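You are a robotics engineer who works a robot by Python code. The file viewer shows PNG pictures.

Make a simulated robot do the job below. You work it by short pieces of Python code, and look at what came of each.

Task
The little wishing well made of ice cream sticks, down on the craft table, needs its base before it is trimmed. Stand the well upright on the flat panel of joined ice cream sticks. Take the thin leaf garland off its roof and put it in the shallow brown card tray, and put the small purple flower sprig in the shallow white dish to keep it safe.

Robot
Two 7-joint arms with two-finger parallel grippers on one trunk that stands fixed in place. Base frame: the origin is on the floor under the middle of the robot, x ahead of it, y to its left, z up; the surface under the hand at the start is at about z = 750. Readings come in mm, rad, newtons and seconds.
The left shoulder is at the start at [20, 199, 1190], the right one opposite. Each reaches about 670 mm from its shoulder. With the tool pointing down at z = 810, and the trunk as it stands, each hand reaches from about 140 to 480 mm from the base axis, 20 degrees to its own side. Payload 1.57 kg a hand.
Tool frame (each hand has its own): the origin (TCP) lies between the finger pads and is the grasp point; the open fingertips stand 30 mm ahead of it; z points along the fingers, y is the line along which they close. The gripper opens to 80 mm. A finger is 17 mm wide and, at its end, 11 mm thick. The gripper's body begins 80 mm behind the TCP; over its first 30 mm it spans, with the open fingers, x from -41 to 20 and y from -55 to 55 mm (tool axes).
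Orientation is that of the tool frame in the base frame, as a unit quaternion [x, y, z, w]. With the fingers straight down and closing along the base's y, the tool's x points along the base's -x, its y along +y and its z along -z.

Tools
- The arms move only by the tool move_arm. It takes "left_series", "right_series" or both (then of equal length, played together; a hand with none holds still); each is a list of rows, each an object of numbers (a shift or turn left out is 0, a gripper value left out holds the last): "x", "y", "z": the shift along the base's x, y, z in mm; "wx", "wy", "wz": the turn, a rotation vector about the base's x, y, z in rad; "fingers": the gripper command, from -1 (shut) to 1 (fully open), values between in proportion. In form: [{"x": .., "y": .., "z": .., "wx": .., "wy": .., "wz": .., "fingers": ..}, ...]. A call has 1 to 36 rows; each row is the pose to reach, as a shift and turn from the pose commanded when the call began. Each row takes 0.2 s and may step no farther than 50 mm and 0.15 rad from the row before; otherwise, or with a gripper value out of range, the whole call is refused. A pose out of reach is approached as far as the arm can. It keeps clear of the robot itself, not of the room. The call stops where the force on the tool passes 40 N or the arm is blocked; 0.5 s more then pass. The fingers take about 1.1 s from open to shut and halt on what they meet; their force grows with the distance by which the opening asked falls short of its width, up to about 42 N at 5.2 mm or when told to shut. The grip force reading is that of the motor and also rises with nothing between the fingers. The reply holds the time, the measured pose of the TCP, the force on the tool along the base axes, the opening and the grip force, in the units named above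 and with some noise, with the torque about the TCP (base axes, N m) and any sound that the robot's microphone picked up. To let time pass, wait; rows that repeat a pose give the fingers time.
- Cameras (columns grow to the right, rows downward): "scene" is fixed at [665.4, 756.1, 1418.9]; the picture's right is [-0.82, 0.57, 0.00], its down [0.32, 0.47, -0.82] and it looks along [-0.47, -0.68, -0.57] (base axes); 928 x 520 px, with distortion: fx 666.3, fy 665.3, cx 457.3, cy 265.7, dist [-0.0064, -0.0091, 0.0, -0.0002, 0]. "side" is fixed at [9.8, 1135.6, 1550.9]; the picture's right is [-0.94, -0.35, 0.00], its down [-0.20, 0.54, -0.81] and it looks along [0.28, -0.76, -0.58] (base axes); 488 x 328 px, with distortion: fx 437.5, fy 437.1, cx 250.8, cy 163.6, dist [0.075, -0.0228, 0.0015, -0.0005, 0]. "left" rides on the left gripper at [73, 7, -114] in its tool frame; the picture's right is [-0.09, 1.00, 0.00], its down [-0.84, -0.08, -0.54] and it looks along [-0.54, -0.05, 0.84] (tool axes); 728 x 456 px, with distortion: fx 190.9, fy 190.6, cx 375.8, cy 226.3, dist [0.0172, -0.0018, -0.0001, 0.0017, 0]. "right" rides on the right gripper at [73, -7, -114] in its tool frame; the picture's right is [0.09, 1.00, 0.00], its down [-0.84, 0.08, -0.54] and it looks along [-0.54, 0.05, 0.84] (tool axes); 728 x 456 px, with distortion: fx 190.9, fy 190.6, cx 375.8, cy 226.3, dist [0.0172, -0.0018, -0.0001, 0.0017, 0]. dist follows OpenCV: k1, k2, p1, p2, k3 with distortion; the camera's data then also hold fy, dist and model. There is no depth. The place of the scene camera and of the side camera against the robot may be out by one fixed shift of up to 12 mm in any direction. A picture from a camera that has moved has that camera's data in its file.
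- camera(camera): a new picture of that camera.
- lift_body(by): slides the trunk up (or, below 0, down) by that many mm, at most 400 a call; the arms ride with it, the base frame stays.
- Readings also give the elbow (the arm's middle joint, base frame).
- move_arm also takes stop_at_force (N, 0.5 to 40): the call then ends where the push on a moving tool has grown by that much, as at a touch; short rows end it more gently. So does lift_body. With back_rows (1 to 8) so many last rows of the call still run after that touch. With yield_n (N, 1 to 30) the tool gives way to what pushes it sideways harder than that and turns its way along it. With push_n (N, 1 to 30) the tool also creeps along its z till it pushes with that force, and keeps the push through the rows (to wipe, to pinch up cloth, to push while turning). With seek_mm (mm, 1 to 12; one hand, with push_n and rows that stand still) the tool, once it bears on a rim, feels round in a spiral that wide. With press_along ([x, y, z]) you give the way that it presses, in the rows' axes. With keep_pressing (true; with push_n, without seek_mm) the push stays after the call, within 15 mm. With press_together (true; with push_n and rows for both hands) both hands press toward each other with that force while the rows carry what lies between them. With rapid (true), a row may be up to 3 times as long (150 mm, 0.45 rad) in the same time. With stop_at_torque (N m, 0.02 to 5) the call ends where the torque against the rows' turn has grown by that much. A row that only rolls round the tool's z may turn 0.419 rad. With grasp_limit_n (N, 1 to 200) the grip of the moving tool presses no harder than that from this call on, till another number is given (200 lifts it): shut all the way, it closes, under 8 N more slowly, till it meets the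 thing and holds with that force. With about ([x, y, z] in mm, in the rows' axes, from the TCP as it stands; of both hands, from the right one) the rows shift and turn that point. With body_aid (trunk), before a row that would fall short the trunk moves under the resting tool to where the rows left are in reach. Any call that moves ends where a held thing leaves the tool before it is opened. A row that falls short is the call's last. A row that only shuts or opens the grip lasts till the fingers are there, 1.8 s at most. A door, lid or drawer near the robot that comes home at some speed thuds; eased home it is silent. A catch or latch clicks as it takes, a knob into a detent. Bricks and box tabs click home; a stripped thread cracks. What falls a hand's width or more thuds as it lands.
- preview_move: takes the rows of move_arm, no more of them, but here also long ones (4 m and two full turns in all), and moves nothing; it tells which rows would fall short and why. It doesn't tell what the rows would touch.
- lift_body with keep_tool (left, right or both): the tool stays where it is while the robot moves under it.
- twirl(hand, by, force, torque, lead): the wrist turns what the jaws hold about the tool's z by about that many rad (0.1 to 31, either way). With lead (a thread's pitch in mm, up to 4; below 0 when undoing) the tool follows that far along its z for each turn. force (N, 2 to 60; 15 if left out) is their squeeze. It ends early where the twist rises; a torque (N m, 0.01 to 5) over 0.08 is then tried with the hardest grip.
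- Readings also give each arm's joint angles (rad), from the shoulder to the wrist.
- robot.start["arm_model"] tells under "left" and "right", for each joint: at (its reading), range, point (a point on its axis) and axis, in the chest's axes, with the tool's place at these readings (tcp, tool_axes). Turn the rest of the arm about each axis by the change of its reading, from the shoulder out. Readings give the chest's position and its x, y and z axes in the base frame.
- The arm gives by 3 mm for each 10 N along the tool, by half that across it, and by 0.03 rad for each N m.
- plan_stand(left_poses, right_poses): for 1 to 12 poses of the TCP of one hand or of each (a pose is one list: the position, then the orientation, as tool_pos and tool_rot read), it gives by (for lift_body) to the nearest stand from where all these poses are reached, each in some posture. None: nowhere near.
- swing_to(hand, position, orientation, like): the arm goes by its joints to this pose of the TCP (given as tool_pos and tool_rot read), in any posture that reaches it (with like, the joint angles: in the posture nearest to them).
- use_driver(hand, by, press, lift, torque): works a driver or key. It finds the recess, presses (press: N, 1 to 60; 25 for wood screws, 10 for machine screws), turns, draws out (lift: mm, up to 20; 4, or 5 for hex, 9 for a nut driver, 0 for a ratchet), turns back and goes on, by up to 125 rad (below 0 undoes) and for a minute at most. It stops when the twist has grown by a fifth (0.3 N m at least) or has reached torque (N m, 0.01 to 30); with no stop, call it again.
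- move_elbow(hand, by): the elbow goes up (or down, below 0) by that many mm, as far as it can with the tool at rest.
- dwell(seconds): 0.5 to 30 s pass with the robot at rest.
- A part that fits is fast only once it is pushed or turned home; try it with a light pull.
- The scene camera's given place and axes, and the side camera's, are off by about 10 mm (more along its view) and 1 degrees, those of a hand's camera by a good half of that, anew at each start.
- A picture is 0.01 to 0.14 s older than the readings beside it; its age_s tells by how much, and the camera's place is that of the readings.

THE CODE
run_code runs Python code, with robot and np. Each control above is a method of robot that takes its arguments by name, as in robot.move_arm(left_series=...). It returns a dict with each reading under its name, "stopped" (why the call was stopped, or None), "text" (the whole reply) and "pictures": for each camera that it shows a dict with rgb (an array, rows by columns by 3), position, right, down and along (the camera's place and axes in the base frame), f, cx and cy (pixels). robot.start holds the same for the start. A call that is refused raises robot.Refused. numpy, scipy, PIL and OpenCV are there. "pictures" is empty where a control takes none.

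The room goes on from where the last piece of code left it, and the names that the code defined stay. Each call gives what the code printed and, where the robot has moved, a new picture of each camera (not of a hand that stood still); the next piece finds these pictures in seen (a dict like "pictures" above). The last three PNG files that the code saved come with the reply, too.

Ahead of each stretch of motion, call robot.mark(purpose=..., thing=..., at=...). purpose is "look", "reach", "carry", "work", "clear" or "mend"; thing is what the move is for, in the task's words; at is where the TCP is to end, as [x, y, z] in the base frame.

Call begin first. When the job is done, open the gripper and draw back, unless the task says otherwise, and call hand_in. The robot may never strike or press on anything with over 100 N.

Request:
begin()

```text
The code runs in /workdir/runs/start0.
time: 0.0
left_tool_pos: [263.0, 400.1, 1037.5]
left_tool_rot: [-0.001, 1.0, 0.0, 0.0]
left_contact_force: [0.6, -0.3, -0.7]
left_torque: [0.02, 0.0, -0.01]
left_opening: 79.9
left_finger_force: 0.0
left_joint angles: [0.035, 1.677, 0.105, 1.843, 1.712, -1.677, 0.283]
left_elbow: [44.2, 433.6, 1219.4]
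right_tool_pos: [346.2, 42.2, 1058.2]
right_tool_rot: [0.0, 1.0, -0.001, 0.0]
right_contact_force: [0.3, -0.4, 0.1]
right_torque: [-0.02, 0.0, 0.02]
right_opening: 80.1
right_finger_force: 0.0
right_joint angles: [1.658, -0.08, -1.346, 1.166, -1.578, 1.806, -1.885]
right_elbow: [253.7, -154.6, 1217.8]
trunk travel left (down, up): [-565.0, 675.0]
chest position: [0.2, 0.3, 1190.0]
chest axes: [[1.0, 0.0, 0.0], [0.0, 1.0, 0.0], [0.0, 0.0, 1.0]]
at 0 s; pictures: scene, right, left, side
```

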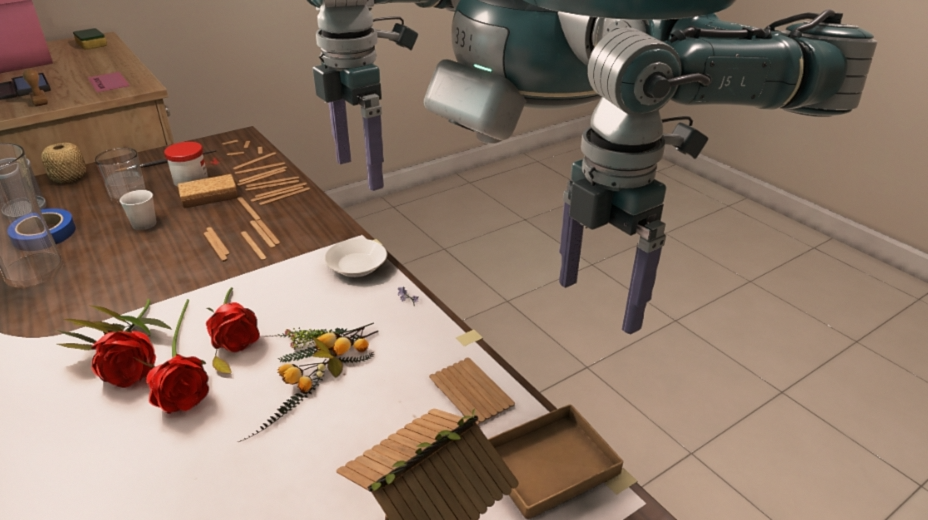

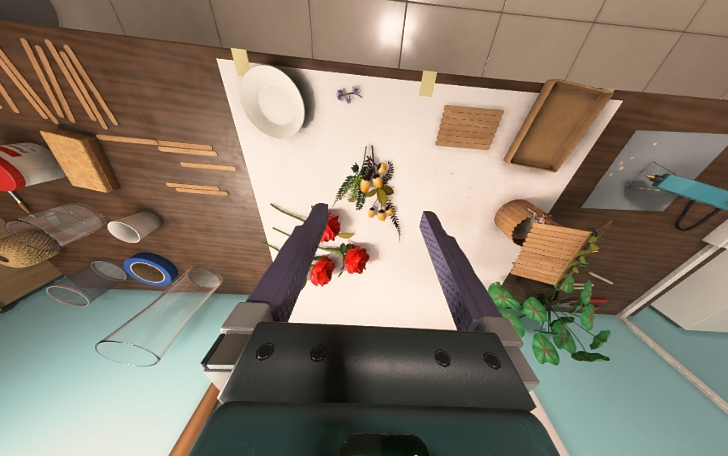

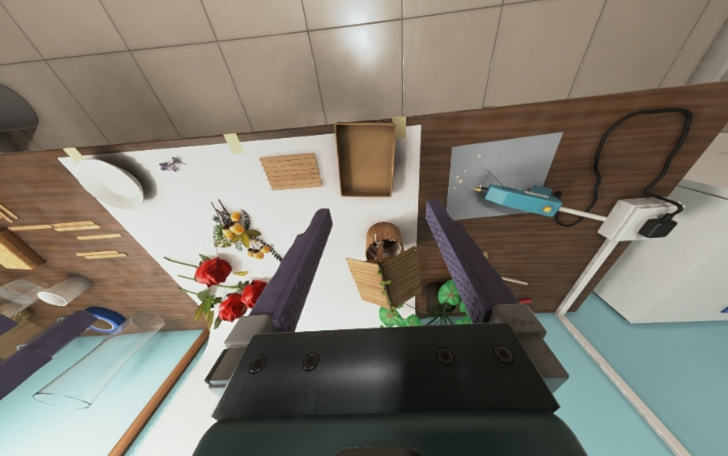

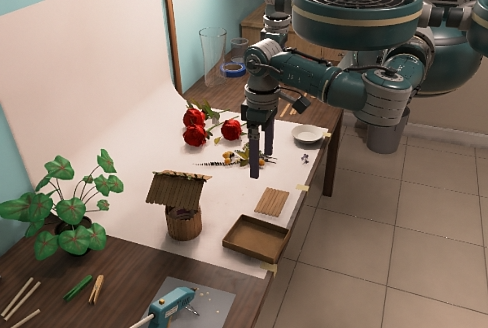

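```python
import cv2, numpy as np
from PIL import Image
st=robot.start
print(st.keys())
for k,p in st['pictures'].items():
    print(k,{kk:(v if kk!='rgb' else v.shape) for kk,v in p.items()})
print(st['arm_model'])
def crop(p,x0,y0,x1,y1,s,name,grid=True):
    im=p['rgb'][y0:y1,x0:x1]
    im=cv2.resize(im,None,fx=s,fy=s,interpolation=cv2.INTER_CUBIC).copy()
    if grid:
        step=10 if s>=6 else 20
        for x in range((x0//step+1)*step,x1,step):
            X=int((x-x0+0.5)*s); cv2.line(im,(X,0),(X,8),(0,255,255),1); cv2.putText(im,str(x),(X-12,20),0,0.35,(0,255,255),1)
        for y in range((y0//step+1)*step,y1,step):
            Y=int((y-y0+0.5)*s); cv2.line(im,(0,Y),(8,Y),(0,255,255),1); cv2.putText(im,str(y),(10,Y+4),0,0.35,(0,255,255),1)
    Image.fromarray(im).save(name)
P0=st['pictures']
crop(P0['scene'],310,330,650,520,4,'a.png')
crop(P0['side'],130,140,320,280,6,'b.png')
crop(P0['right'],420,70,640,310,5,'c.png')
```

```text
dict_keys(['stopped', 'text', 'time', 'left_tool_pos', 'left_tool_rot', 'left_contact_force', 'left_torque', 'left_opening', 'left_finger_force', 'left_joint angles', 'left_elbow', 'right_tool_pos', 'right_tool_rot', 'right_contact_force', 'right_torque', 'right_opening', 'right_finger_force', 'right_joint angles', 'right_elbow', 'trunk travel left (down, up)', 'chest position', 'chest axes', 'pictures', 'arm_model'])
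scene {'position': array([ 665.4,  756.1, 1418.9]), 'right': array([-0.8248,  0.5655,  0.    ]), 'down': array([ 0.3209,  0.4681, -0.8233]), 'along': array([-0.4656, -0.6791, -0.5675]), 'f': 666.3, 'cx': 457.3, 'cy': 265.7, 'fy': 665.3, 'dist': array([-0.0064, -0.0091,  0.    , -0.0002,  0.    ]), 'model': 'radial', 'age_s': 0.133, 'rgb': (520, 928, 3)}
right {'position': array([ 273.8,   35.5, 1171.7]), 'right': array([-9.240e-02,  9.957e-01,  7.000e-04]), 'down': array([0.8359, 0.0772, 0.5435]), 'along': array([ 0.5412,  0.0508, -0.8394]), 'f': 190.9, 'cx': 375.8, 'cy': 226.3, 'fy': 190.6, 'dist': array([ 0.0172, -0.0018, -0.0001,  0.0017,  0.    ]), 'model': 'radial', 'age_s': 0.112, 'rgb': (456, 728, 3)}
left {'position': array([ 188.6,  406.6, 1151. ]), 'right': array([ 9.120e-02,  9.959e-01, -4.000e-04]), 'down': array([ 0.8364, -0.0764,  0.5427]), 'along': array([ 0.5404, -0.0498, -0.8399]), 'f': 190.9, 'cx': 375.8, 'cy': 226.3, 'fy': 190.6, 'dist': array([ 0.0172, -0.0018, -0.0001,  0.0017,  0.    ]), 'model': 'radial', 'age_s': 0.114, 'rgb': (456, 728, 3)}
side {'position': array([   9.8, 1135.6, 1550.9]), 'right': array([-0.9374, -0.3482,  0.    ]), 'down': array([-0.2023,  0.5447, -0.8139]), 'along': array([ 0.2834, -0.7629, -0.5811]), 'f': 437.5, 'cx': 250.8, 'cy': 163.6, 'fy': 437.1, 'dist': array([ 0.075 , -0.0228,  0.0015, -0.0005,  0.    ]), 'model': 'radial', 'age_s': 0.134, 'rgb': (328, 488, 3)}
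{'left': {'at': [0.03543, 1.67779, 0.10507, 1.8422, 1.71234, -1.67656, 0.28292], 'range': [[-1.15192, 2.96706], [-0.40143, 2.56563], [-2.56563, 2.56563], [0.03491, 2.51327], [-2.86234, 2.86234], [-2.00713, 2.00713], [-3.00197, 3.00197]], 'point': [[20.0, 137.8, 0.0], [20.0, 198.9, 0.0], [19.7, 270.3, 7.7], [45.0, 436.5, 29.2], [119.4, 441.9, 40.3], [262.7, 400.2, 56.2], [262.7, 400.2, 1.2]], 'axis': [[0.0, -1.0, 0.0], [0.9994, 0.0, 0.0354], [0.0038, -0.9943, -0.1068], [0.1397, 0.1063, -0.9845], [-0.9549, 0.2774, -0.1056], [-0.279, -0.9603, 0.0001], [0.0001, 0.0001, 1.0]], 'slides': [False, False, False, False, False, False, False], 'tcp': [262.7, 400.2, -153.8], 'tool_axes': [[-1.0, -0.0003, 0.0001], [-0.0003, 1.0, -0.0001], [-0.0001, -0.0001, -1.0]]}, 'right': {'at': [1.65736, -0.08046, -1.34495, 1.16658, -1.5769, 1.80572, -1.88513], 'range': [[-1.15192, 2.96706], [-0.40143, 2.56563], [-2.56563, 2.56563], [0.03491, 2.51327], [-2.86234, 2.86234], [-2.00713, 2.00713], [-3.00197, 3.00197]], 'point': [[20.0, -137.8, 0.0], [20.0, -198.9, 0.0], [91.3, -193.2, 6.2], [255.0, -154.3, 26.3], [301.2, -97.0, 42.6], [346.4, 41.8, 77.5], [346.4, 41.8, 22.5]], 'axis': [[0.0, -1.0, 0.0], [0.0864, 0.0, -0.9963], [0.993, 0.0803, 0.0862], [-0.0663, -0.2232, 0.9725], [0.3011, 0.9248, 0.2328], [-0.9509, 0.3096, -0.0001], [0.0001, 0.0, -1.0]], 'slides': [False, False, False, False, False, False, False], 'tcp': [346.4, 41.8, -132.5], 'tool_axes': [[-1.0, 0.0004, -0.0001], [0.0004, 1.0, 0.0], [0.0001, 0.0, -1.0]]}}
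at 0 s; pictures: a.png, b.png, c.png
```

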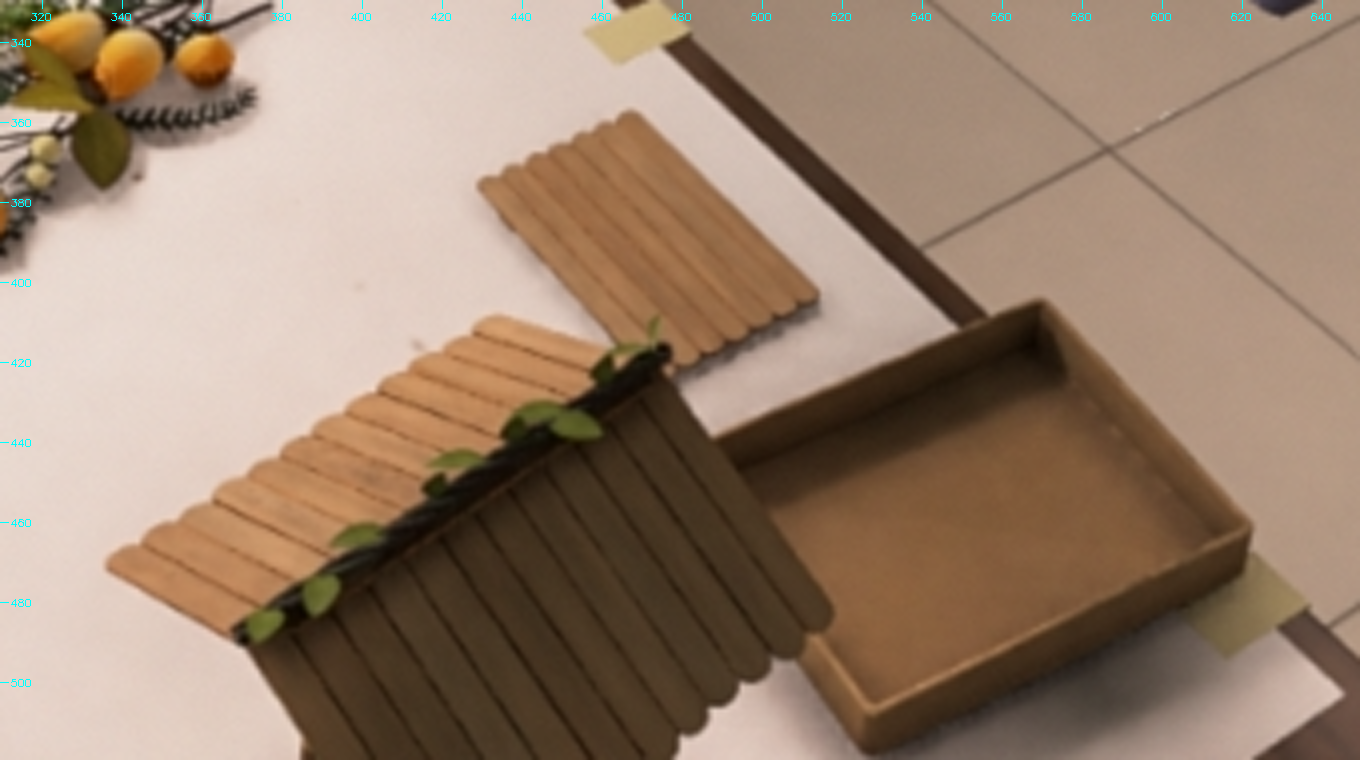

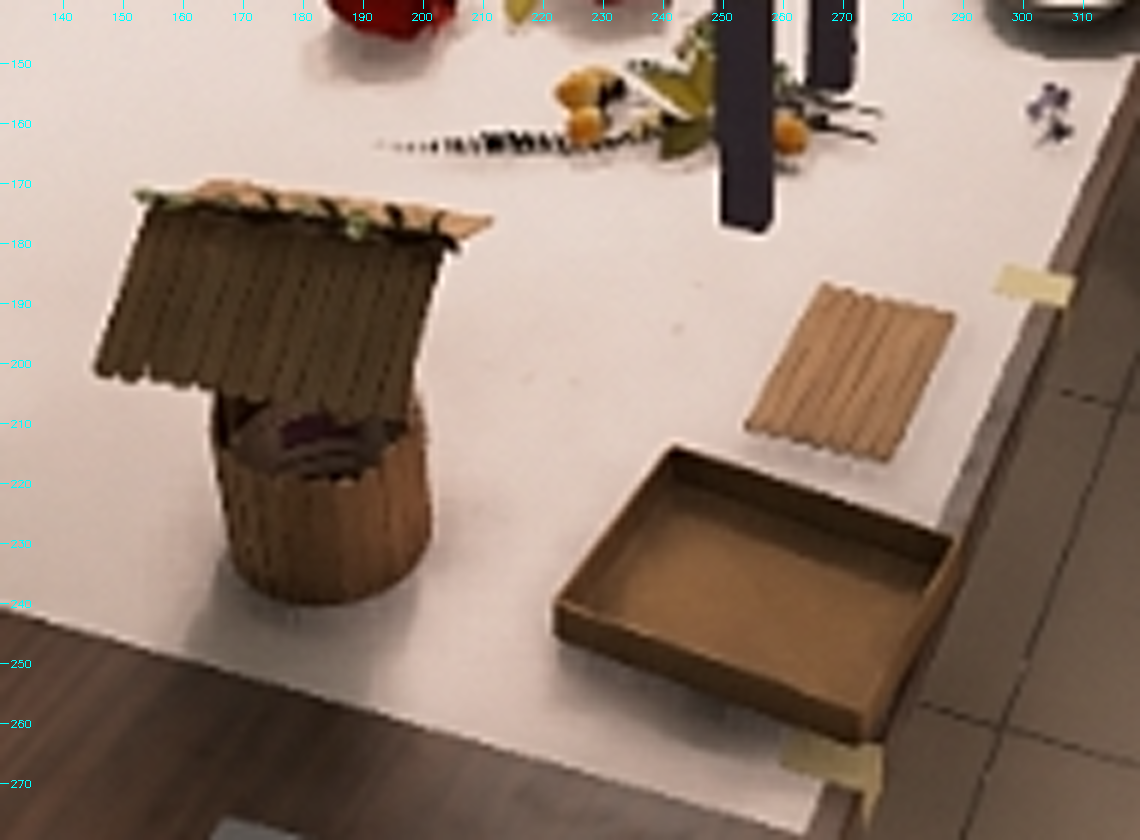

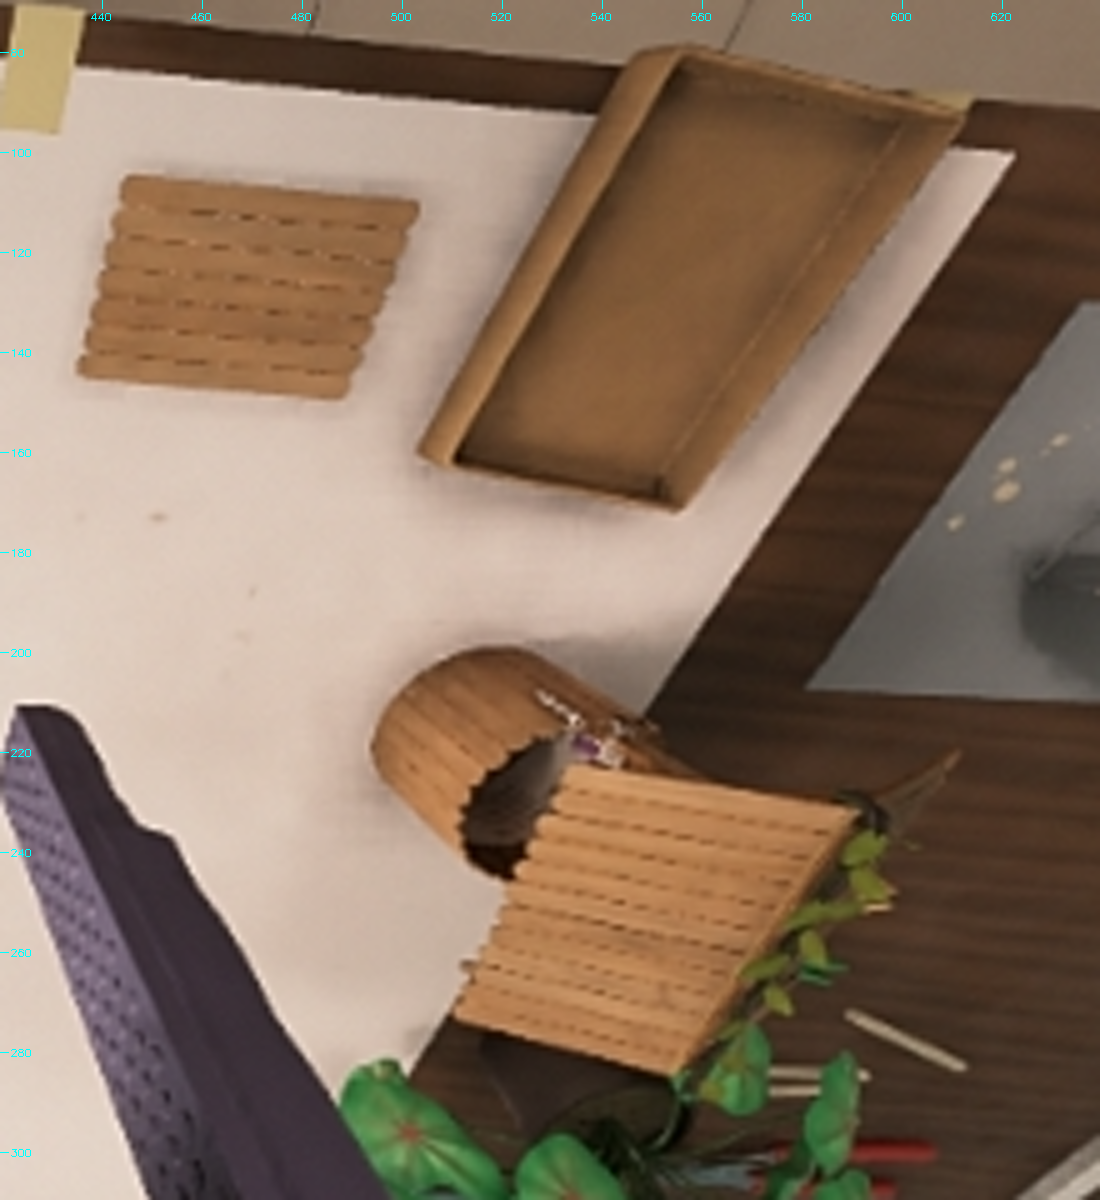

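```python
crop(P0['left'],325,200,445,330,9,'a.png')
crop(P0['scene'],315,225,435,320,9,'b.png')
crop(P0['right'],225,50,385,150,8,'c.png')
```

```text
at 0 s; pictures: a.png, b.png, c.png
```

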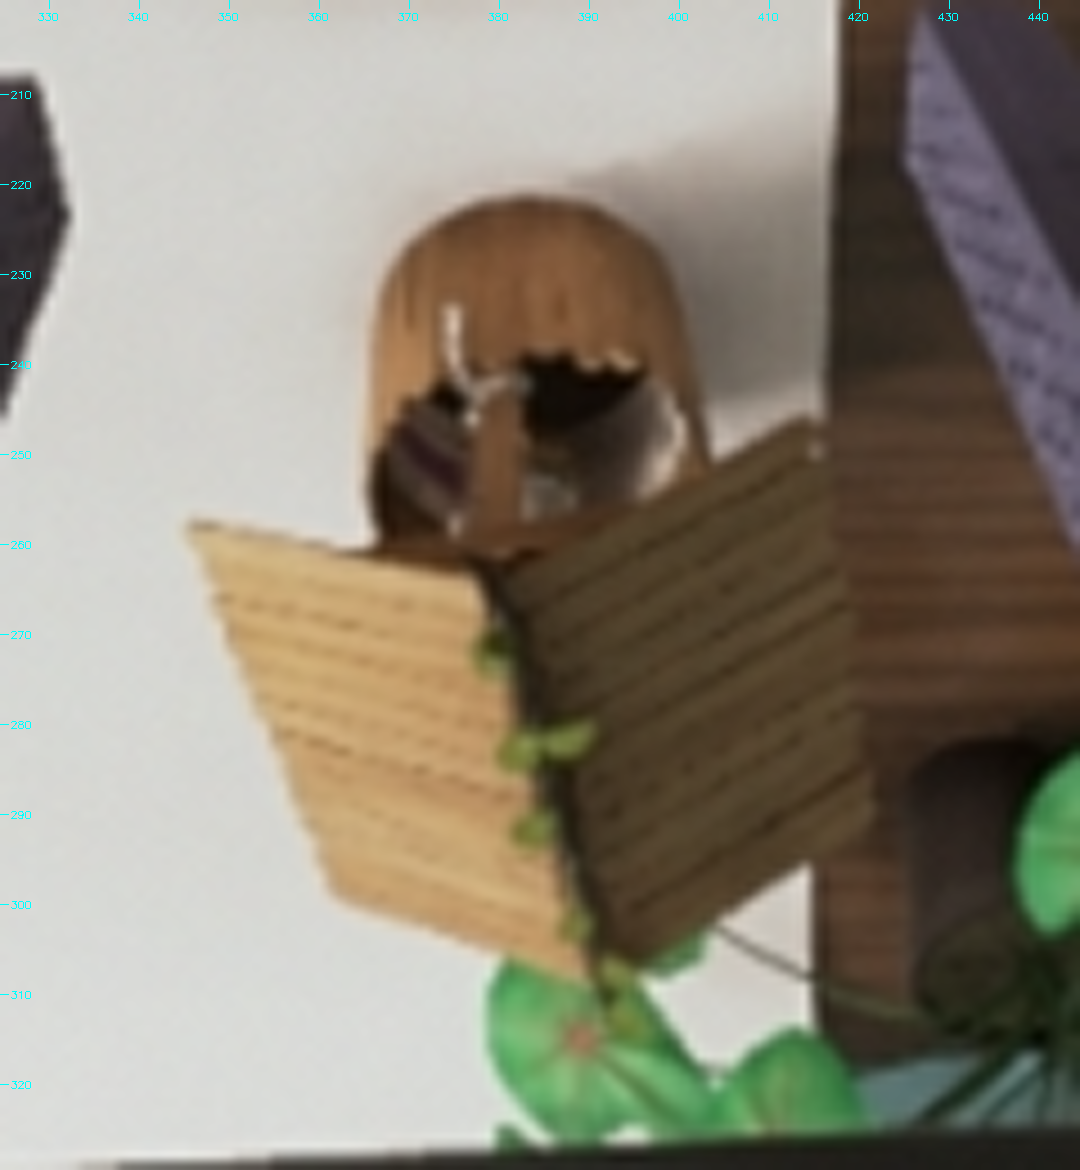

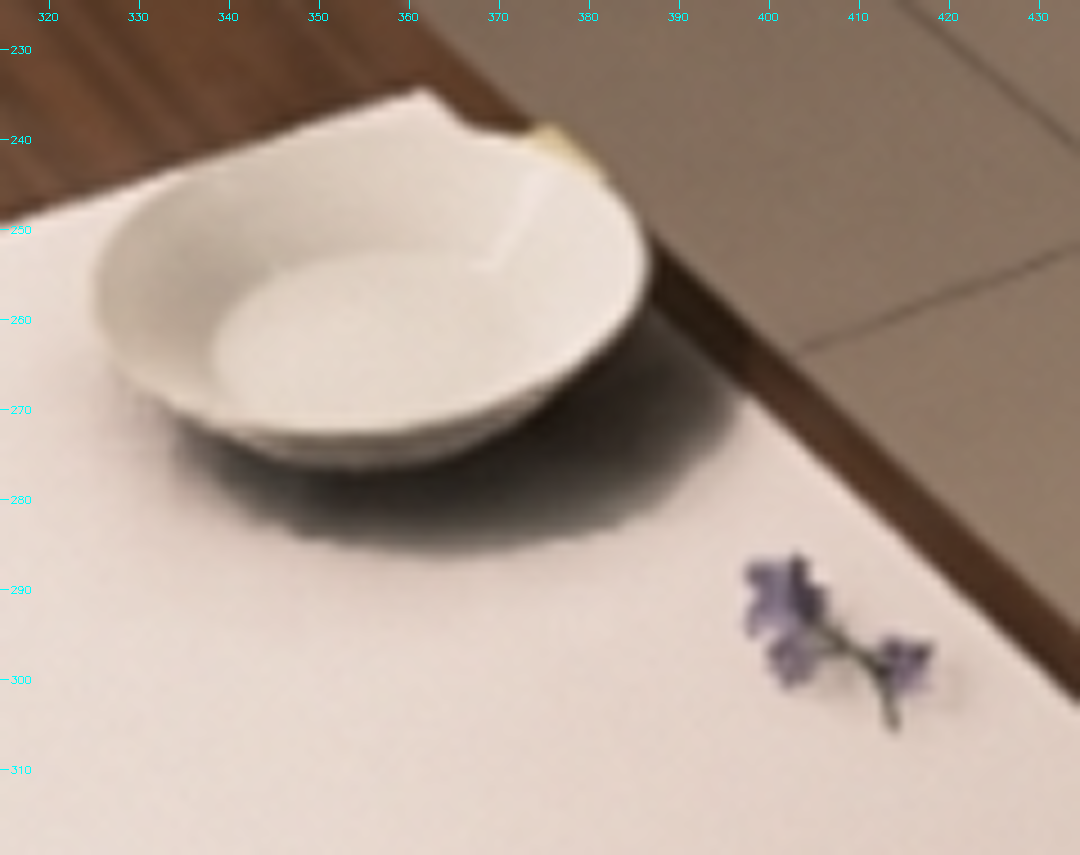

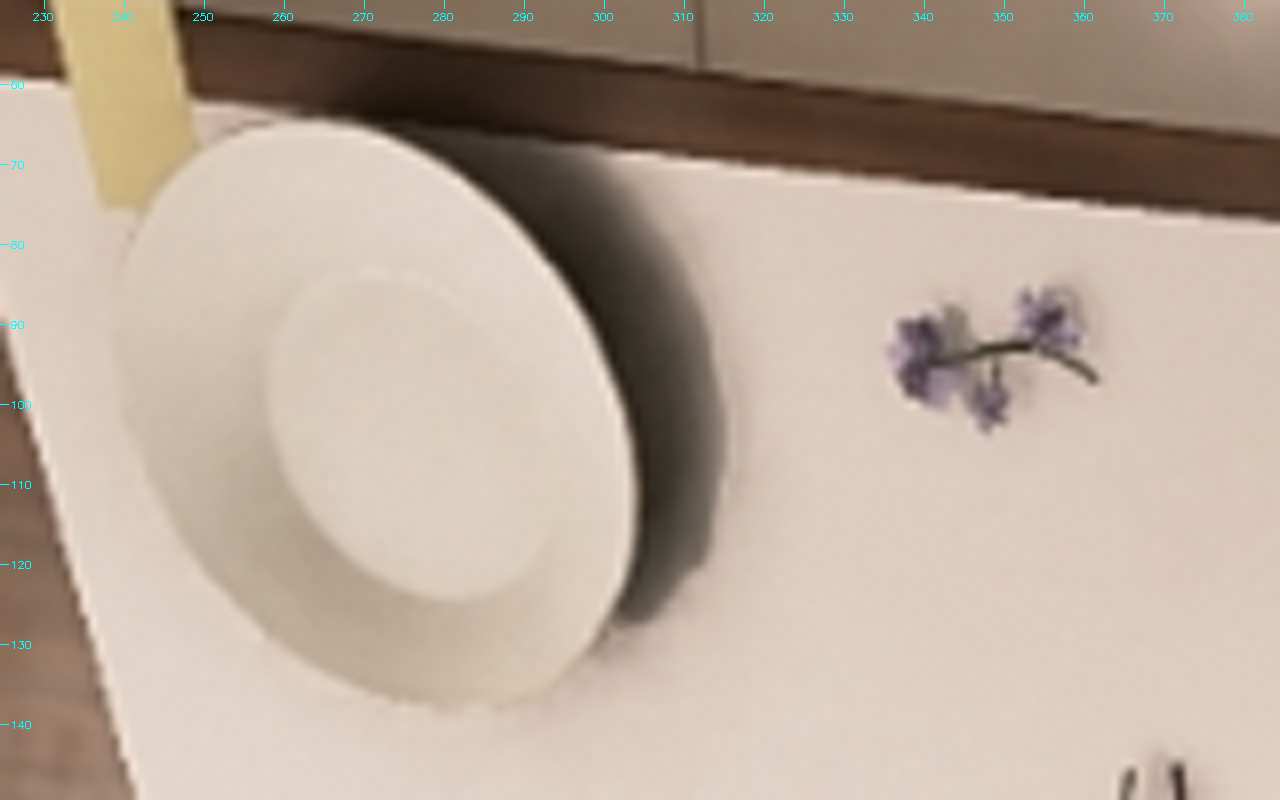

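```python
from scipy.spatial.transform import Rotation as Rot
from scipy.optimize import least_squares
def Kd(p): return np.array([[p['f'],0,p['cx']],[0,p.get('fy',p['f']),p['cy']],[0,0,1.]]), np.array(p['dist'],float)
def Rm(p):
    R=np.array([p['right'],p['down'],p['along']],float).T
    U,_,V=np.linalg.svd(R); return U@V
def ray(p,uv):
    K,d=Kd(p); n=cv2.undistortPoints(np.array([[uv]],float),K,d)[0,0]
    v=Rm(p)@np.array([n[0],n[1],1]); return np.array(p['position'],float), v/np.linalg.norm(v)
def onz(p,uv,z):
    o,v=ray(p,uv); return o+v*(z-o[2])/v[2]
def proj(p,X):
    K,d=Kd(p); X=np.atleast_2d(np.array(X,float)); Xc=(X-p['position'])@Rm(p)
    return cv2.projectPoints(Xc,np.zeros(3),np.zeros(3),K,d)[0][:,0]
def tri(obs):
    A=np.zeros((3,3));b=np.zeros(3)
    for p,uv in obs:
        o,v=ray(p,uv);M=np.eye(3)-np.outer(v,v);A+=M;b+=M@o
    X=np.linalg.solve(A,b)
    return X,[np.round(proj(p,X)[0]-uv,1) for p,uv in obs]
np.set_printoptions(precision=2,suppress=True)
crop(P0['left'],215,105,435,210,6,'a.png')
crop(P0['left'],50,130,210,220,8,'b.png')
crop(P0['side'],255,110,345,200,10,'c.png')
for n,o in {'pan_nr':dict(scene=(468,357),right=(444.5,104.5),side=(267,186.5)),
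 }.items():
    for c,uv in o.items(): print(n,c,onz(P0[c],uv,752))
```

```text
pan_nr scene [239.32 162.49 752.  ]
pan_nr right [266.51 161.76 752.  ]
pan_nr side [314.8  178.37 752.  ]
at 0 s; pictures: a.png, b.png, c.png
```

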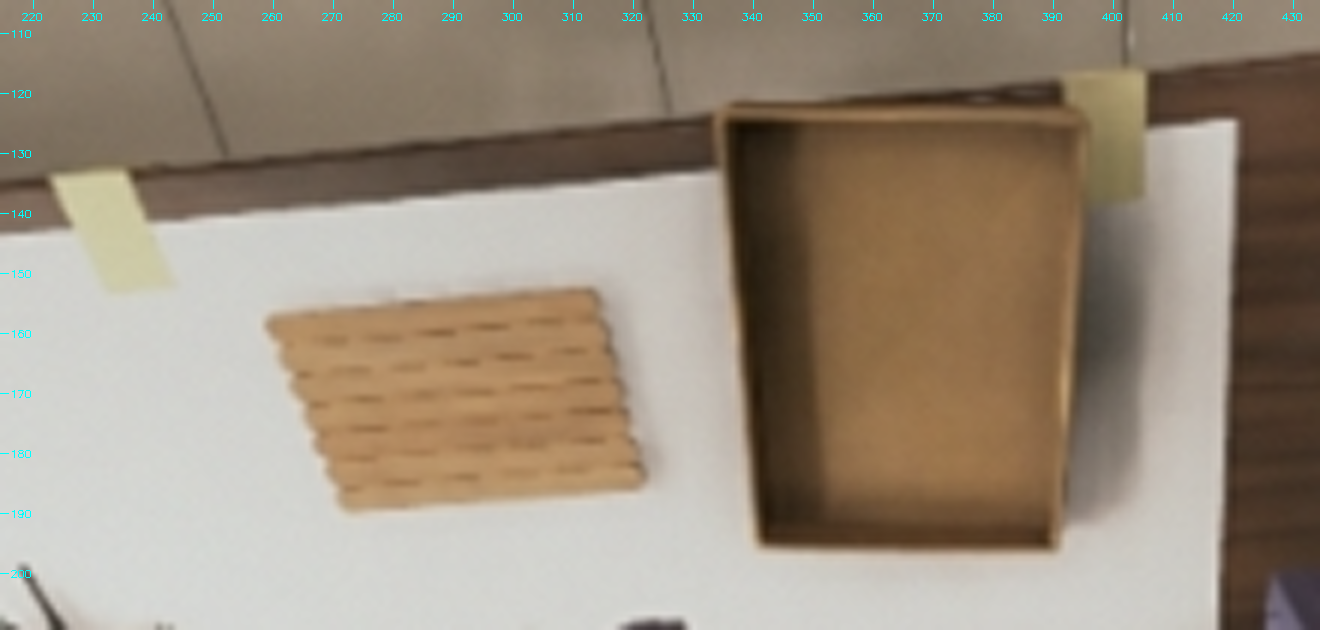

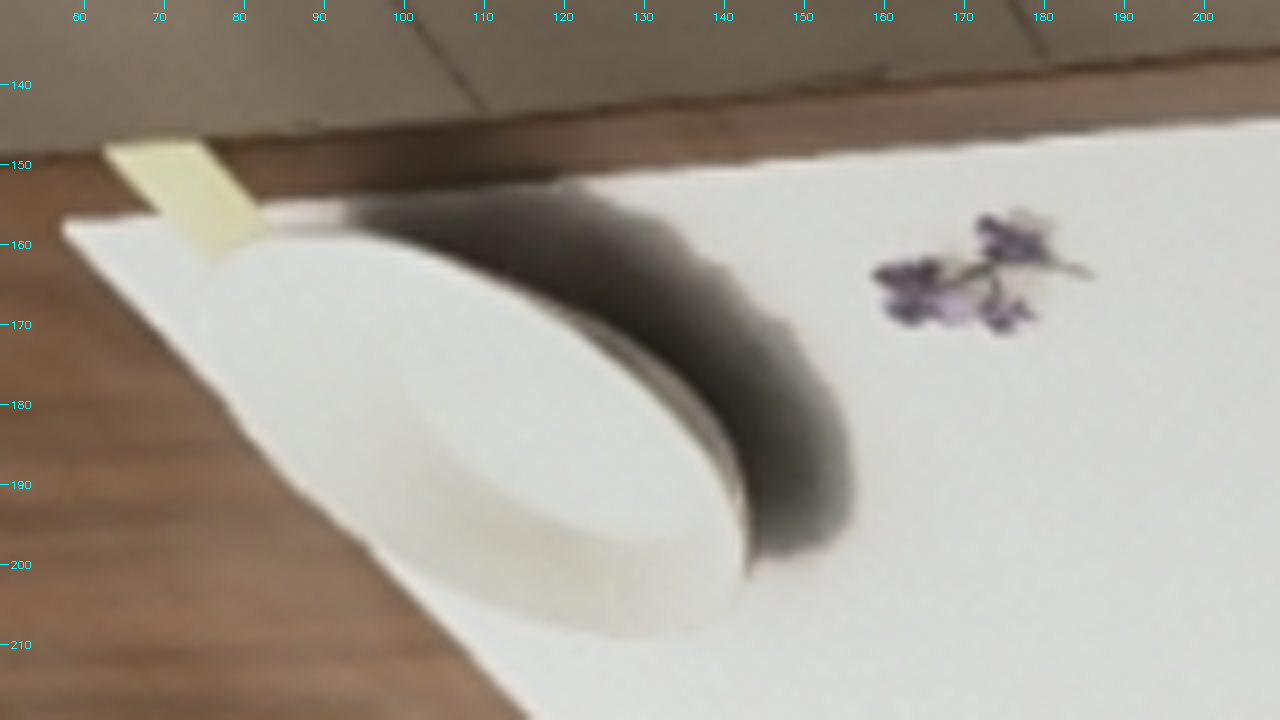

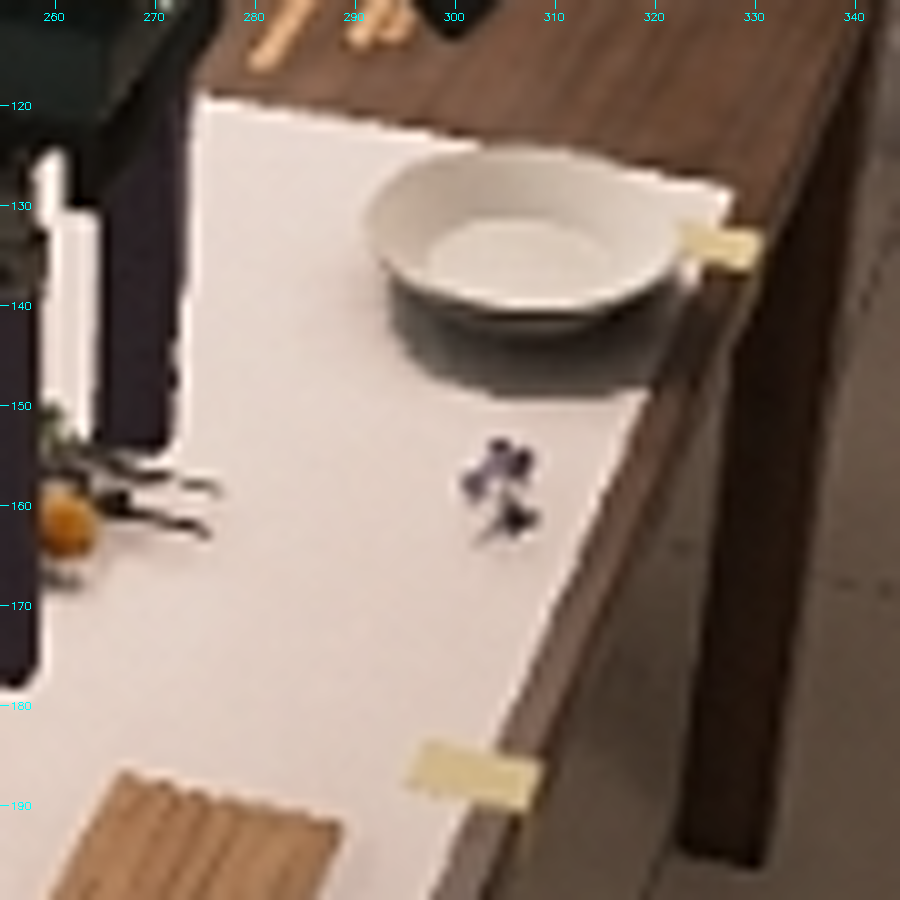

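```python
def multi(items,name,cols=2):
    ims=[]
    for it in items:
        crop(*it,'_t.jpg'); ims.append(np.array(Image.open('_t.jpg')))
    h=max(i.shape[0] for i in ims);w=max(i.shape[1] for i in ims)
    rows=(len(ims)+cols-1)//cols
    out=np.zeros((rows*h,cols*w,3),np.uint8)
    for k,i in enumerate(ims): out[(k//cols)*h:(k//cols)*h+i.shape[0],(k%cols)*w:(k%cols)*w+i.shape[1]]=i
    Image.fromarray(out).save(name)
multi([(P0['scene'],545,250,595,300,10),(P0['scene'],610,295,660,345,10),(P0['scene'],320,130,370,180,10),(P0['scene'],350,155,400,205,10)],'a.png')
multi([(P0['left'],295,195,345,245,10),(P0['left'],410,190,460,240,10),(P0['right'],295,190,345,240,10),(P0['right'],410,200,460,250,10)],'b.png')
crop(P0['side'],235,120,285,185,12,'c.png')
def toolR(q): return Rot.from_quat(q).as_matrix()
for h in ['left','right']:
    R=toolR(st[h+'_tool_rot']);t=np.array(st[h+'_tool_pos'])
    for c in ['scene','side',h]:
        for sy in (-1,1):
            pts=np.array([[sx*8.5,sy*yy,30] for yy in (40,51) for sx in (1,-1)])
            print(h,c,sy,proj(P0[c],pts@R.T+t).round(1).tolist())
```

```text
left scene -1 [[567.6, 286.3], [555.3, 291.9], [560.5, 281.2], [548.3, 286.7]]
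left scene 1 [[624.2, 327.0], [611.5, 333.5], [632.7, 333.1], [620.0, 339.8]]
left side -1 [[269.0, 150.3], [261.8, 148.9], [270.5, 147.8], [263.4, 146.3]]
left side 1 [[257.0, 170.2], [249.3, 168.6], [255.2, 173.2], [247.5, 171.5]]
left left -1 [[327.3, 203.3], [331.8, 220.7], [314.3, 204.4], [319.5, 221.7]]
left left 1 [[424.7, 194.9], [423.7, 213.3], [438.5, 193.7], [436.8, 212.2]]
right scene -1 [[340.0, 163.3], [328.3, 166.5], [336.3, 160.3], [324.7, 163.5]]
right scene 1 [[368.6, 186.6], [356.4, 190.3], [372.8, 190.1], [360.5, 193.8]]
right side -1 [[281.2, 73.8], [275.5, 73.0], [282.3, 72.3], [276.7, 71.5]]
right side 1 [[272.5, 85.3], [266.6, 84.4], [271.2, 87.0], [265.3, 86.0]]
right right -1 [[326.9, 192.6], [327.9, 211.2], [313.0, 191.4], [314.8, 210.1]]
right right 1 [[425.0, 200.8], [420.4, 218.5], [438.1, 201.9], [432.8, 219.5]]
at 0 s; pictures: a.png, b.png, c.png
```

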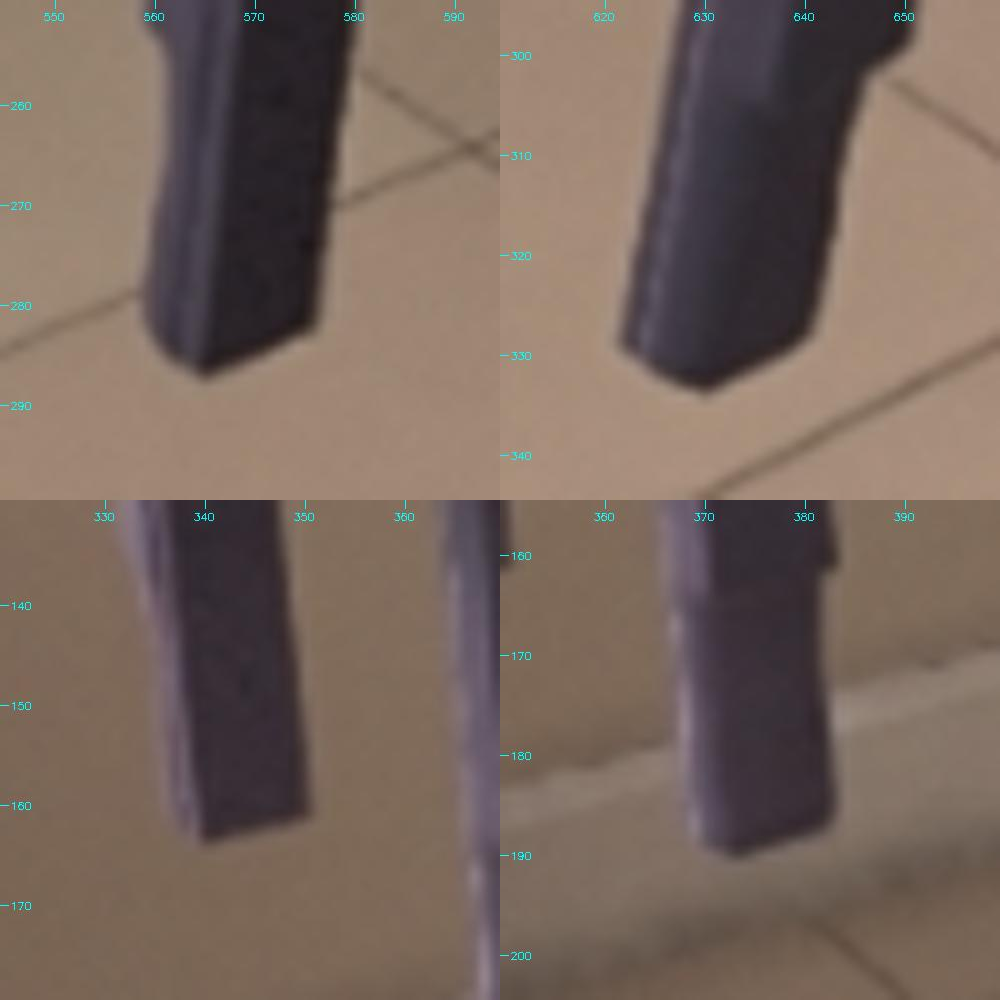

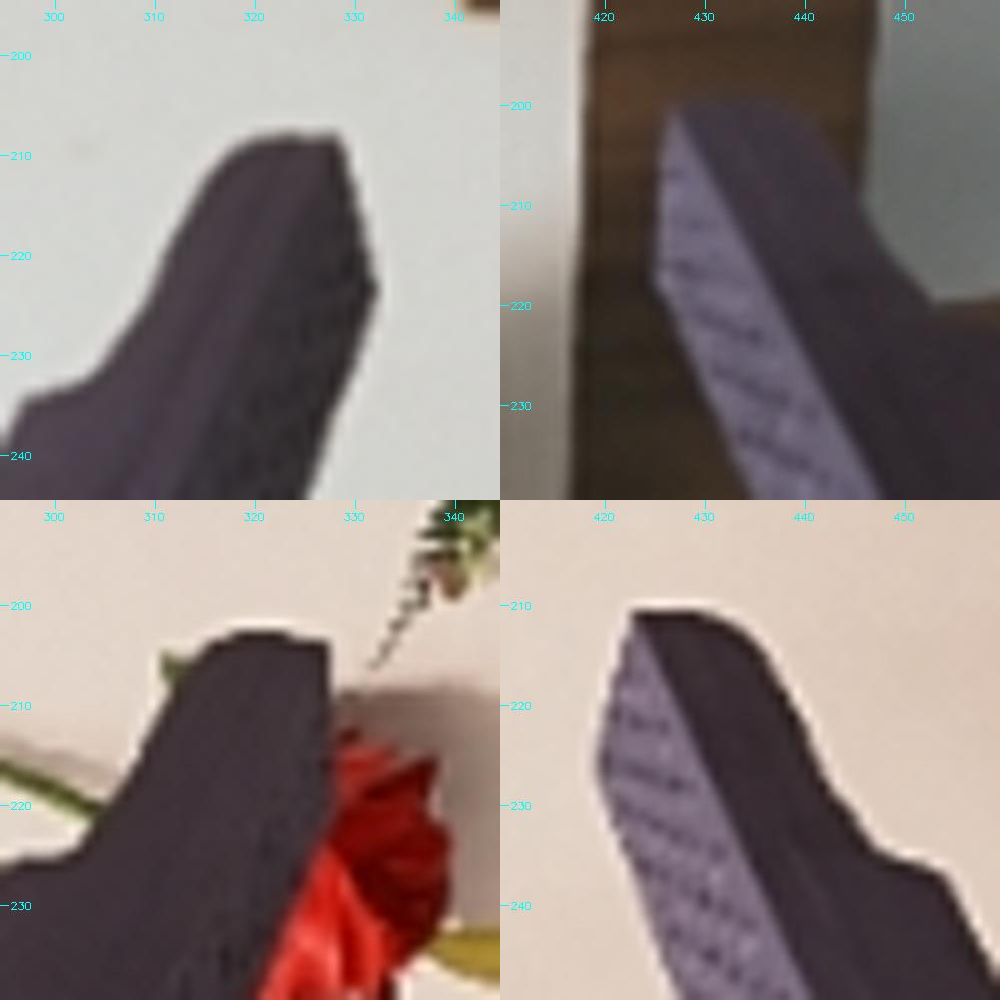

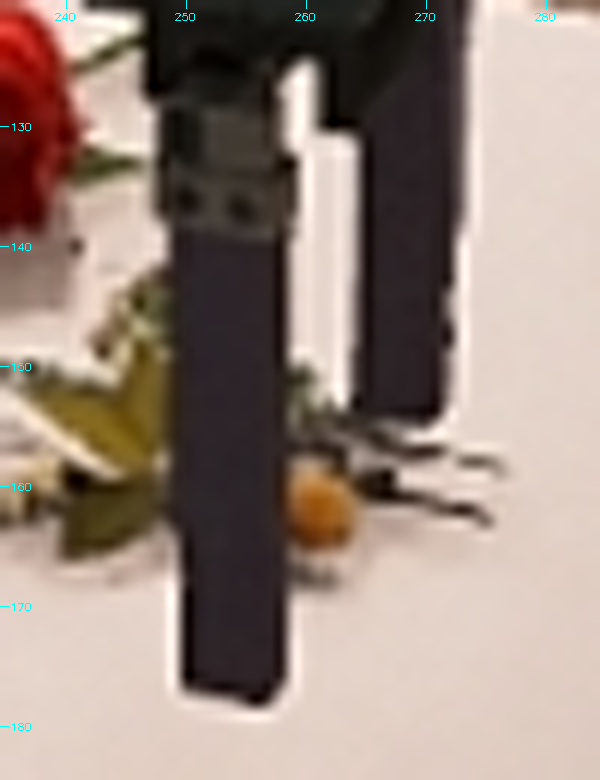

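```python
FR={'0':dict(P0)}   # frames: name -> cam -> picture
TP={'0':{h:(np.array(st[h+'_tool_pos']),toolR(st[h+'_tool_rot'])) for h in ('left','right')}}
OBS={
'pan_nr':{('0','scene'):(468.5,356.5),('0','right'):(444.3,104.1),('0','left'):(258.5,157.2),('0','side'):(289,191.7)},
'pan_nl':{('0','scene'):(515.5,404),('0','right'):(503.7,109.7),('0','left'):(314,152.3),('0','side'):(277.5,216.8)},
'pan_fr':{('0','scene'):(428,375.3),('0','right'):(434.7,144.9),('0','left'):(271.5,190.2),('0','side'):(266.7,186.5)},
'pan_fl':{('0','right'):(488.7,149.3),('0','left'):(322.7,185.8),('0','side'):(253.5,211.2)},
'T_tape2a':{('0','scene'):(455,337.8),('0','left'):(232.8,153.5),('0','side'):(296.8,183.6)},
'T_tape2b':{('0','scene'):(464.5,346),('0','right'):(431.1,96.3),('0','left'):(243.7,152.3),('0','side'):(295,187.8)},
'T_tape2c':{('0','scene'):(482.5,338.3),('0','right'):(436.5,71.5),('0','left'):(236,132.5)},
'T_tape3b':{('0','scene'):(616.5,493.8),('0','left'):(405.2,137.7)},
'T_tape3c':{('0','scene'):(637.3,480.8),('0','left'):(405.7,116.2)},
'T_pap_l':{('0','scene'):(645.8,502.5),('0','right'):(622.7,99.9),('0','left'):(420.8,124.3),('0','side'):(263.8,278.5)},
'T_pap_r':{('0','scene'):(361.6,234.2),('0','right'):(216.5,58.3),('0','left'):(57.1,157.3),('0','side'):(327.8,128.5)},
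'tray_nr':{('0','scene'):(570.3,404.3),('0','right'):(554.5,78.7),('0','left'):(333.8,122),('0','side'):(289,229)},
'tray_nl':{('0','scene'):(622.5,460.5),('0','right'):(613.1,92.3),('0','left'):(395.7,122.5),('0','side'):(273.5,259.2)},
'tray_fl':{('0','scene'):(526.5,508),('0','right'):(555.9,172.1),('0','left'):(391.2,196.3),('0','side'):(221.7,239.8)},
'tray_fr':{('0','right'):(508.5,162.5),('0','left'):(340.5,195.8),('0','side'):(241.7,213.7)},
'stem_end':{('0','scene'):(413.9,305.8),('0','right'):(361.8,97.1),('0','left'):(186,163.9)},
'eave_rn':{('0','scene'):(431.3,407.5),('0','right'):(532.1,222.7),('0','left'):(345.2,257.5),('0','side'):(212,175.7)},
'eave_rf':{('0','scene'):(335.3,470.8),('0','right'):(510.1,272.9),('0','left'):(361.5,299.2),('0','side'):(164.8,169.5)},
'eave_ln':{('0','scene'):(519,484.5),('0','right'):(611.5,219.5),('0','left'):(414.7,245.6),('0','side'):(197,210.3)},
'eave_lf':{('0','left'):(421.7,291.2),('0','side'):(145,202)},
'ridge_n':{('0','scene'):(476.5,420.8),('0','right'):(591.1,230.7),('0','left'):(378.4,263),('0','side'):(203.7,180.8)},
'ridge_f':{('0','scene'):(370.3,490.8),('0','right'):(555.1,284.7),('0','left'):(391.2,309.3),('0','side'):(154.5,173.3)},
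}
# finger corner obs: frame,cam,hand,sx,sy,halfopen,uv
FO=[('0','left','left',1,-1,40,(328.3,207.8)),('0','left','left',-1,-1,40,(332.3,223.5)),('0','left','left',1,1,40,(426.7,200)),('0','left','left',-1,1,40,(425,217)),
('0','right','right',1,-1,40,(327.4,203.7)),('0','right','right',1,1,40,(422.8,210.5)),('0','right','right',-1,1,40,(419,226)),
('0','scene','left',1,-1,40,(576.2,282.3)),('0','scene','left',-1,-1,40,(565.2,287.5)),('0','scene','left',-1,1,40,(621.2,329)),
('0','scene','right',1,-1,40,(350.7,161.2)),('0','scene','right',-1,-1,40,(340,164)),
('0','side','left',1,-1,40,(271,155)),('0','side','left',-1,-1,40,(264,153.7))]
CN=['scene','side','left','right']
CORR={c:np.zeros(6) for c in CN}
def cor(p,c,CC=None):
    d=(CC or CORR)[c];R=Rm(p);q=dict(p)
    q['position']=np.array(p['position'])+R@d[:3]
    R2=R@Rot.from_rotvec(d[3:]).as_matrix()
    q['right'],q['down'],q['along']=R2.T
    return q
def BA(verbose=True,ztab=None):
    global CORR,PTS,ZT
    names=list(OBS)
    X0=[tri([(cor(FR[f][c],c),uv) for (f,c),uv in OBS[n].items()])[0] for n in names]
    x0=np.r_[np.concatenate([CORR[c] for c in CN]),750,7.5,30,np.ravel(X0)]
    def res(x,show=False):
        CC={c:x[6*i:6*i+6] for i,c in enumerate(CN)};zt,hw,tz=x[24:27];X=x[27:].reshape(-1,3)
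        cams={(f,c):cor(FR[f][c],c,CC) for f in FR for c in FR[f]}
        r=[]
        for c in CN:
            s=(12,0.017) if c in('scene','side') else (4,0.01)
            r+=list(CC[c][:3]/s[0])+list(CC[c][3:]/s[1])
        r+=[(zt-750)/5 if ztab is None else (zt-ztab)/0.5,(hw-7.8)/0.7,(tz-30)/0.7]
        for n,Xi in zip(names,X):
            e=[(proj(cams[k],Xi)[0]-uv) for k,uv in OBS[n].items()]
            r+=list(np.ravel(e)/0.6)
            if n.startswith('T_'): r.append((Xi[2]-zt)/0.4)
            if show: print(n,Xi.round(1),np.round(e,1).tolist())
        for f,c,h,sx,sy,ho,uv in FO:
            t,R=TP[f][h];e=proj(cams[(f,c)],t+R@[sx*hw,sy*ho,tz])[0]-uv
            r+=list(e/0.7)
            if show: print(f,c,h,sx,sy,e.round(1))
        return np.array(r)
    s=least_squares(res,x0,loss='soft_l1',x_scale='jac')
    x=s.x;CORR={c:x[6*i:6*i+6] for i,c in enumerate(CN)};PTS=dict(zip(names,x[27:].reshape(-1,3)));ZT=x[24]
    if verbose: res(x,True)
    print({c:(v[:3].round(1),np.degrees(v[3:]).round(2)) for c,v in CORR.items()},x[24:27])
BA()
```

```text
pan_nr [255.9 163.8 752.8] [[-0.2, 0.1], [0.3, 0.3], [-0.3, -0.3], [0.2, 0.1]]
pan_nl [256.2 276.4 751.7] [[-0.1, -0.1], [0.0, 0.3], [-0.0, -0.3], [0.1, 0.2]]
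pan_fr [325.7 163.4 753. ] [[0.1, -0.1], [-0.1, 0.1], [-0.0, -0.3], [-0.4, 0.1]]
pan_fl [325.4 276.9 752.1] [[0.0, 0.1], [-0.1, -0.3], [-0.2, -0.0]]
T_tape2a [246.3 114.4 749.3] [[0.0, -0.0], [0.0, 0.0], [-0.0, -0.1]]
T_tape2b [245.5 137.2 749.3] [[-0.6, -0.2], [0.2, -0.1], [0.1, -0.1], [0.0, 0.3]]
T_tape2c [211.  138.2 749.2] [[0.2, -0.6], [0.4, 0.3], [-0.3, 0.3]]
T_tape3b [245.5 456.2 749.4] [[-0.2, 0.2], [0.1, -0.4]]
T_tape3c [210.8 457.1 749.3] [[-0.0, -0.0], [0.1, 0.0]]
T_pap_l [225.7 484.3 749.4] [[-0.2, 0.1], [0.1, 0.1], [-0.2, -0.3], [-0.0, 0.2]]
T_pap_r [ 226.5 -232.2  749.4] [[0.3, 0.5], [-0.4, -0.1], [0.2, 0.1], [-0.2, -0.2]]
tray_nr [207.8 329.8 769. ] [[-0.5, -0.2], [0.2, -0.0], [0.2, 0.2], [0.9, 0.8]]
tray_nl [218.1 436.5 770.6] [[0.6, 0.2], [-0.2, -0.4], [-0.2, 0.5], [-0.1, -0.9]]
tray_fl [355.9 422.6 771.1] [[0.5, 0.1], [-0.2, 0.1], [-0.4, 0.4], [0.1, -0.0]]
tray_fr [344.2 316.1 771.1] [[-0.1, 0.0], [0.1, -0.2], [-0.0, -0.2]]
stem_end [257.7  11.1 749.8] [[-0.0, -0.1], [-0.0, 0.2], [0.0, -0.3]]
eave_rn [418.6 325.3 884.8] [[0.0, 0.6], [0.3, 0.0], [-1.7, 0.1], [0.2, -0.2]]
eave_rf [541.2 342.9 885.5] [[0.1, 0.2], [-0.1, 0.2], [-0.1, 0.4], [0.9, 0.0]]
eave_ln [401.2 455.8 883.7] [[-0.2, -0.0], [0.1, -0.5], [0.3, -0.5], [-1.1, -0.7]]
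eave_lf [524.  472.2 885.2] [[0.0, -0.1], [-0.1, -0.1]]
ridge_n [407.  390.9 917.5] [[-1.2, 0.0], [0.3, -0.6], [0.3, 0.3], [0.9, 0.3]]
ridge_f [532.8 406.  918.7] [[0.3, -0.1], [-0.7, 0.2], [0.1, 0.4], [-0.1, 0.3]]
0 left left 1 -1 [ 0.4 -0. ]
0 left left -1 -1 [0.4 0.3]
0 left left 1 1 [-0.6 -0. ]
0 left left -1 1 [ 0.1 -0.2]
0 right right 1 -1 [ 0.3 -0.2]
0 right right 1 1 [-0.4 -0. ]
0 right right -1 1 [-0.4 -0. ]
0 scene left 1 -1 [0.3 0.1]
0 scene left -1 -1 [ 0.2 -0. ]
0 scene left -1 1 [-0.1 -0.7]
0 scene right 1 -1 [ 0.  -0.2]
0 scene right -1 -1 [ 0.1 -0. ]
0 side left 1 -1 [-0.4 -0. ]
0 side left -1 -1 [-0.2 -0.1]
{'scene': (array([ -7.2,   0.6, -11.5]), array([-0.28, -0.36, -0.01])), 'side': (array([-8. , -8.9, 11.5]), array([0.13, 0.25, 0.39])), 'left': (array([-1.4, -3. ,  0.4]), array([ 0.14,  0.13, -0.25])), 'right': (array([ 0.4, -6.1, -5.1]), array([0.42, 0.05, 0.49]))} [749.32   7.86  29.98]
at 0 s; pictures: none, as the robot has not moved
```

```python
def snap(c,n=6):
    ps=[robot.camera(camera=c)['pictures'][c] for _ in range(n)]
    p=dict(ps[-1]);p['rgb']=np.clip(np.mean([q['rgb'].astype(float) for q in ps],0)+.5,0,255).astype(np.uint8)
    for k in('position','right','down','along'): p[k]=np.mean([q[k] for q in ps],0)
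    return p
A0={c:snap(c) for c in CN}
for c in CN: print(c,A0[c]['position'],P0[c]['position'])
def over(p,c,box,s,lines,name,gamma=0.7):
    x0,y0,x1,y1=box
    q=dict(p);q['rgb']=(255*(p['rgb']/255.)**gamma).astype(np.uint8)
    crop(q,x0,y0,x1,y1,s,'_t.bmp');im=np.array(Image.open('_t.bmp'))
    pc=cor(p,c)
    for L,col in lines:
        uv=(proj(pc,L)-[x0,y0]+.5)*s
        if len(uv)==1: cv2.circle(im,tuple(uv[0].astype(int)),3,col,1)
        else: cv2.polylines(im,[uv.astype(np.int32)],False,col,1,cv2.LINE_AA)
    Image.fromarray(im).save(name)
def circ(cx,cy,z,r): 
    a=np.linspace(0,2*np.pi,73);return np.c_[cx+r*np.cos(a),cy+r*np.sin(a),z+0*a]
wc=np.mean([PTS[k] for k in PTS if k.startswith('eave')],0);print(wc)
L=[(circ(wc[0],wc[1],749.5,43),(0,255,0)),(circ(wc[0],wc[1],815,43),(255,0,0))]
over(A0['left'],'left',(335,210,435,320),10,L,'a.png')
over(A0['right'],'right',(480,185,620,295),9,L,'b.png')
over(A0['side'],'side',(135,160,225,250),12,L,'c.png')
```

```text
scene [ 665.4  756.1 1418.9] [ 665.4  756.1 1418.9]
side [   9.8 1135.6 1550.9] [   9.8 1135.6 1550.9]
left [ 188.6  406.6 1151. ] [ 188.6  406.6 1151. ]
right [ 273.8   35.5 1171.7] [ 273.8   35.5 1171.7]
[471.22 399.08 884.82]
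at 0 s; pictures: a.png, b.png, c.png
```

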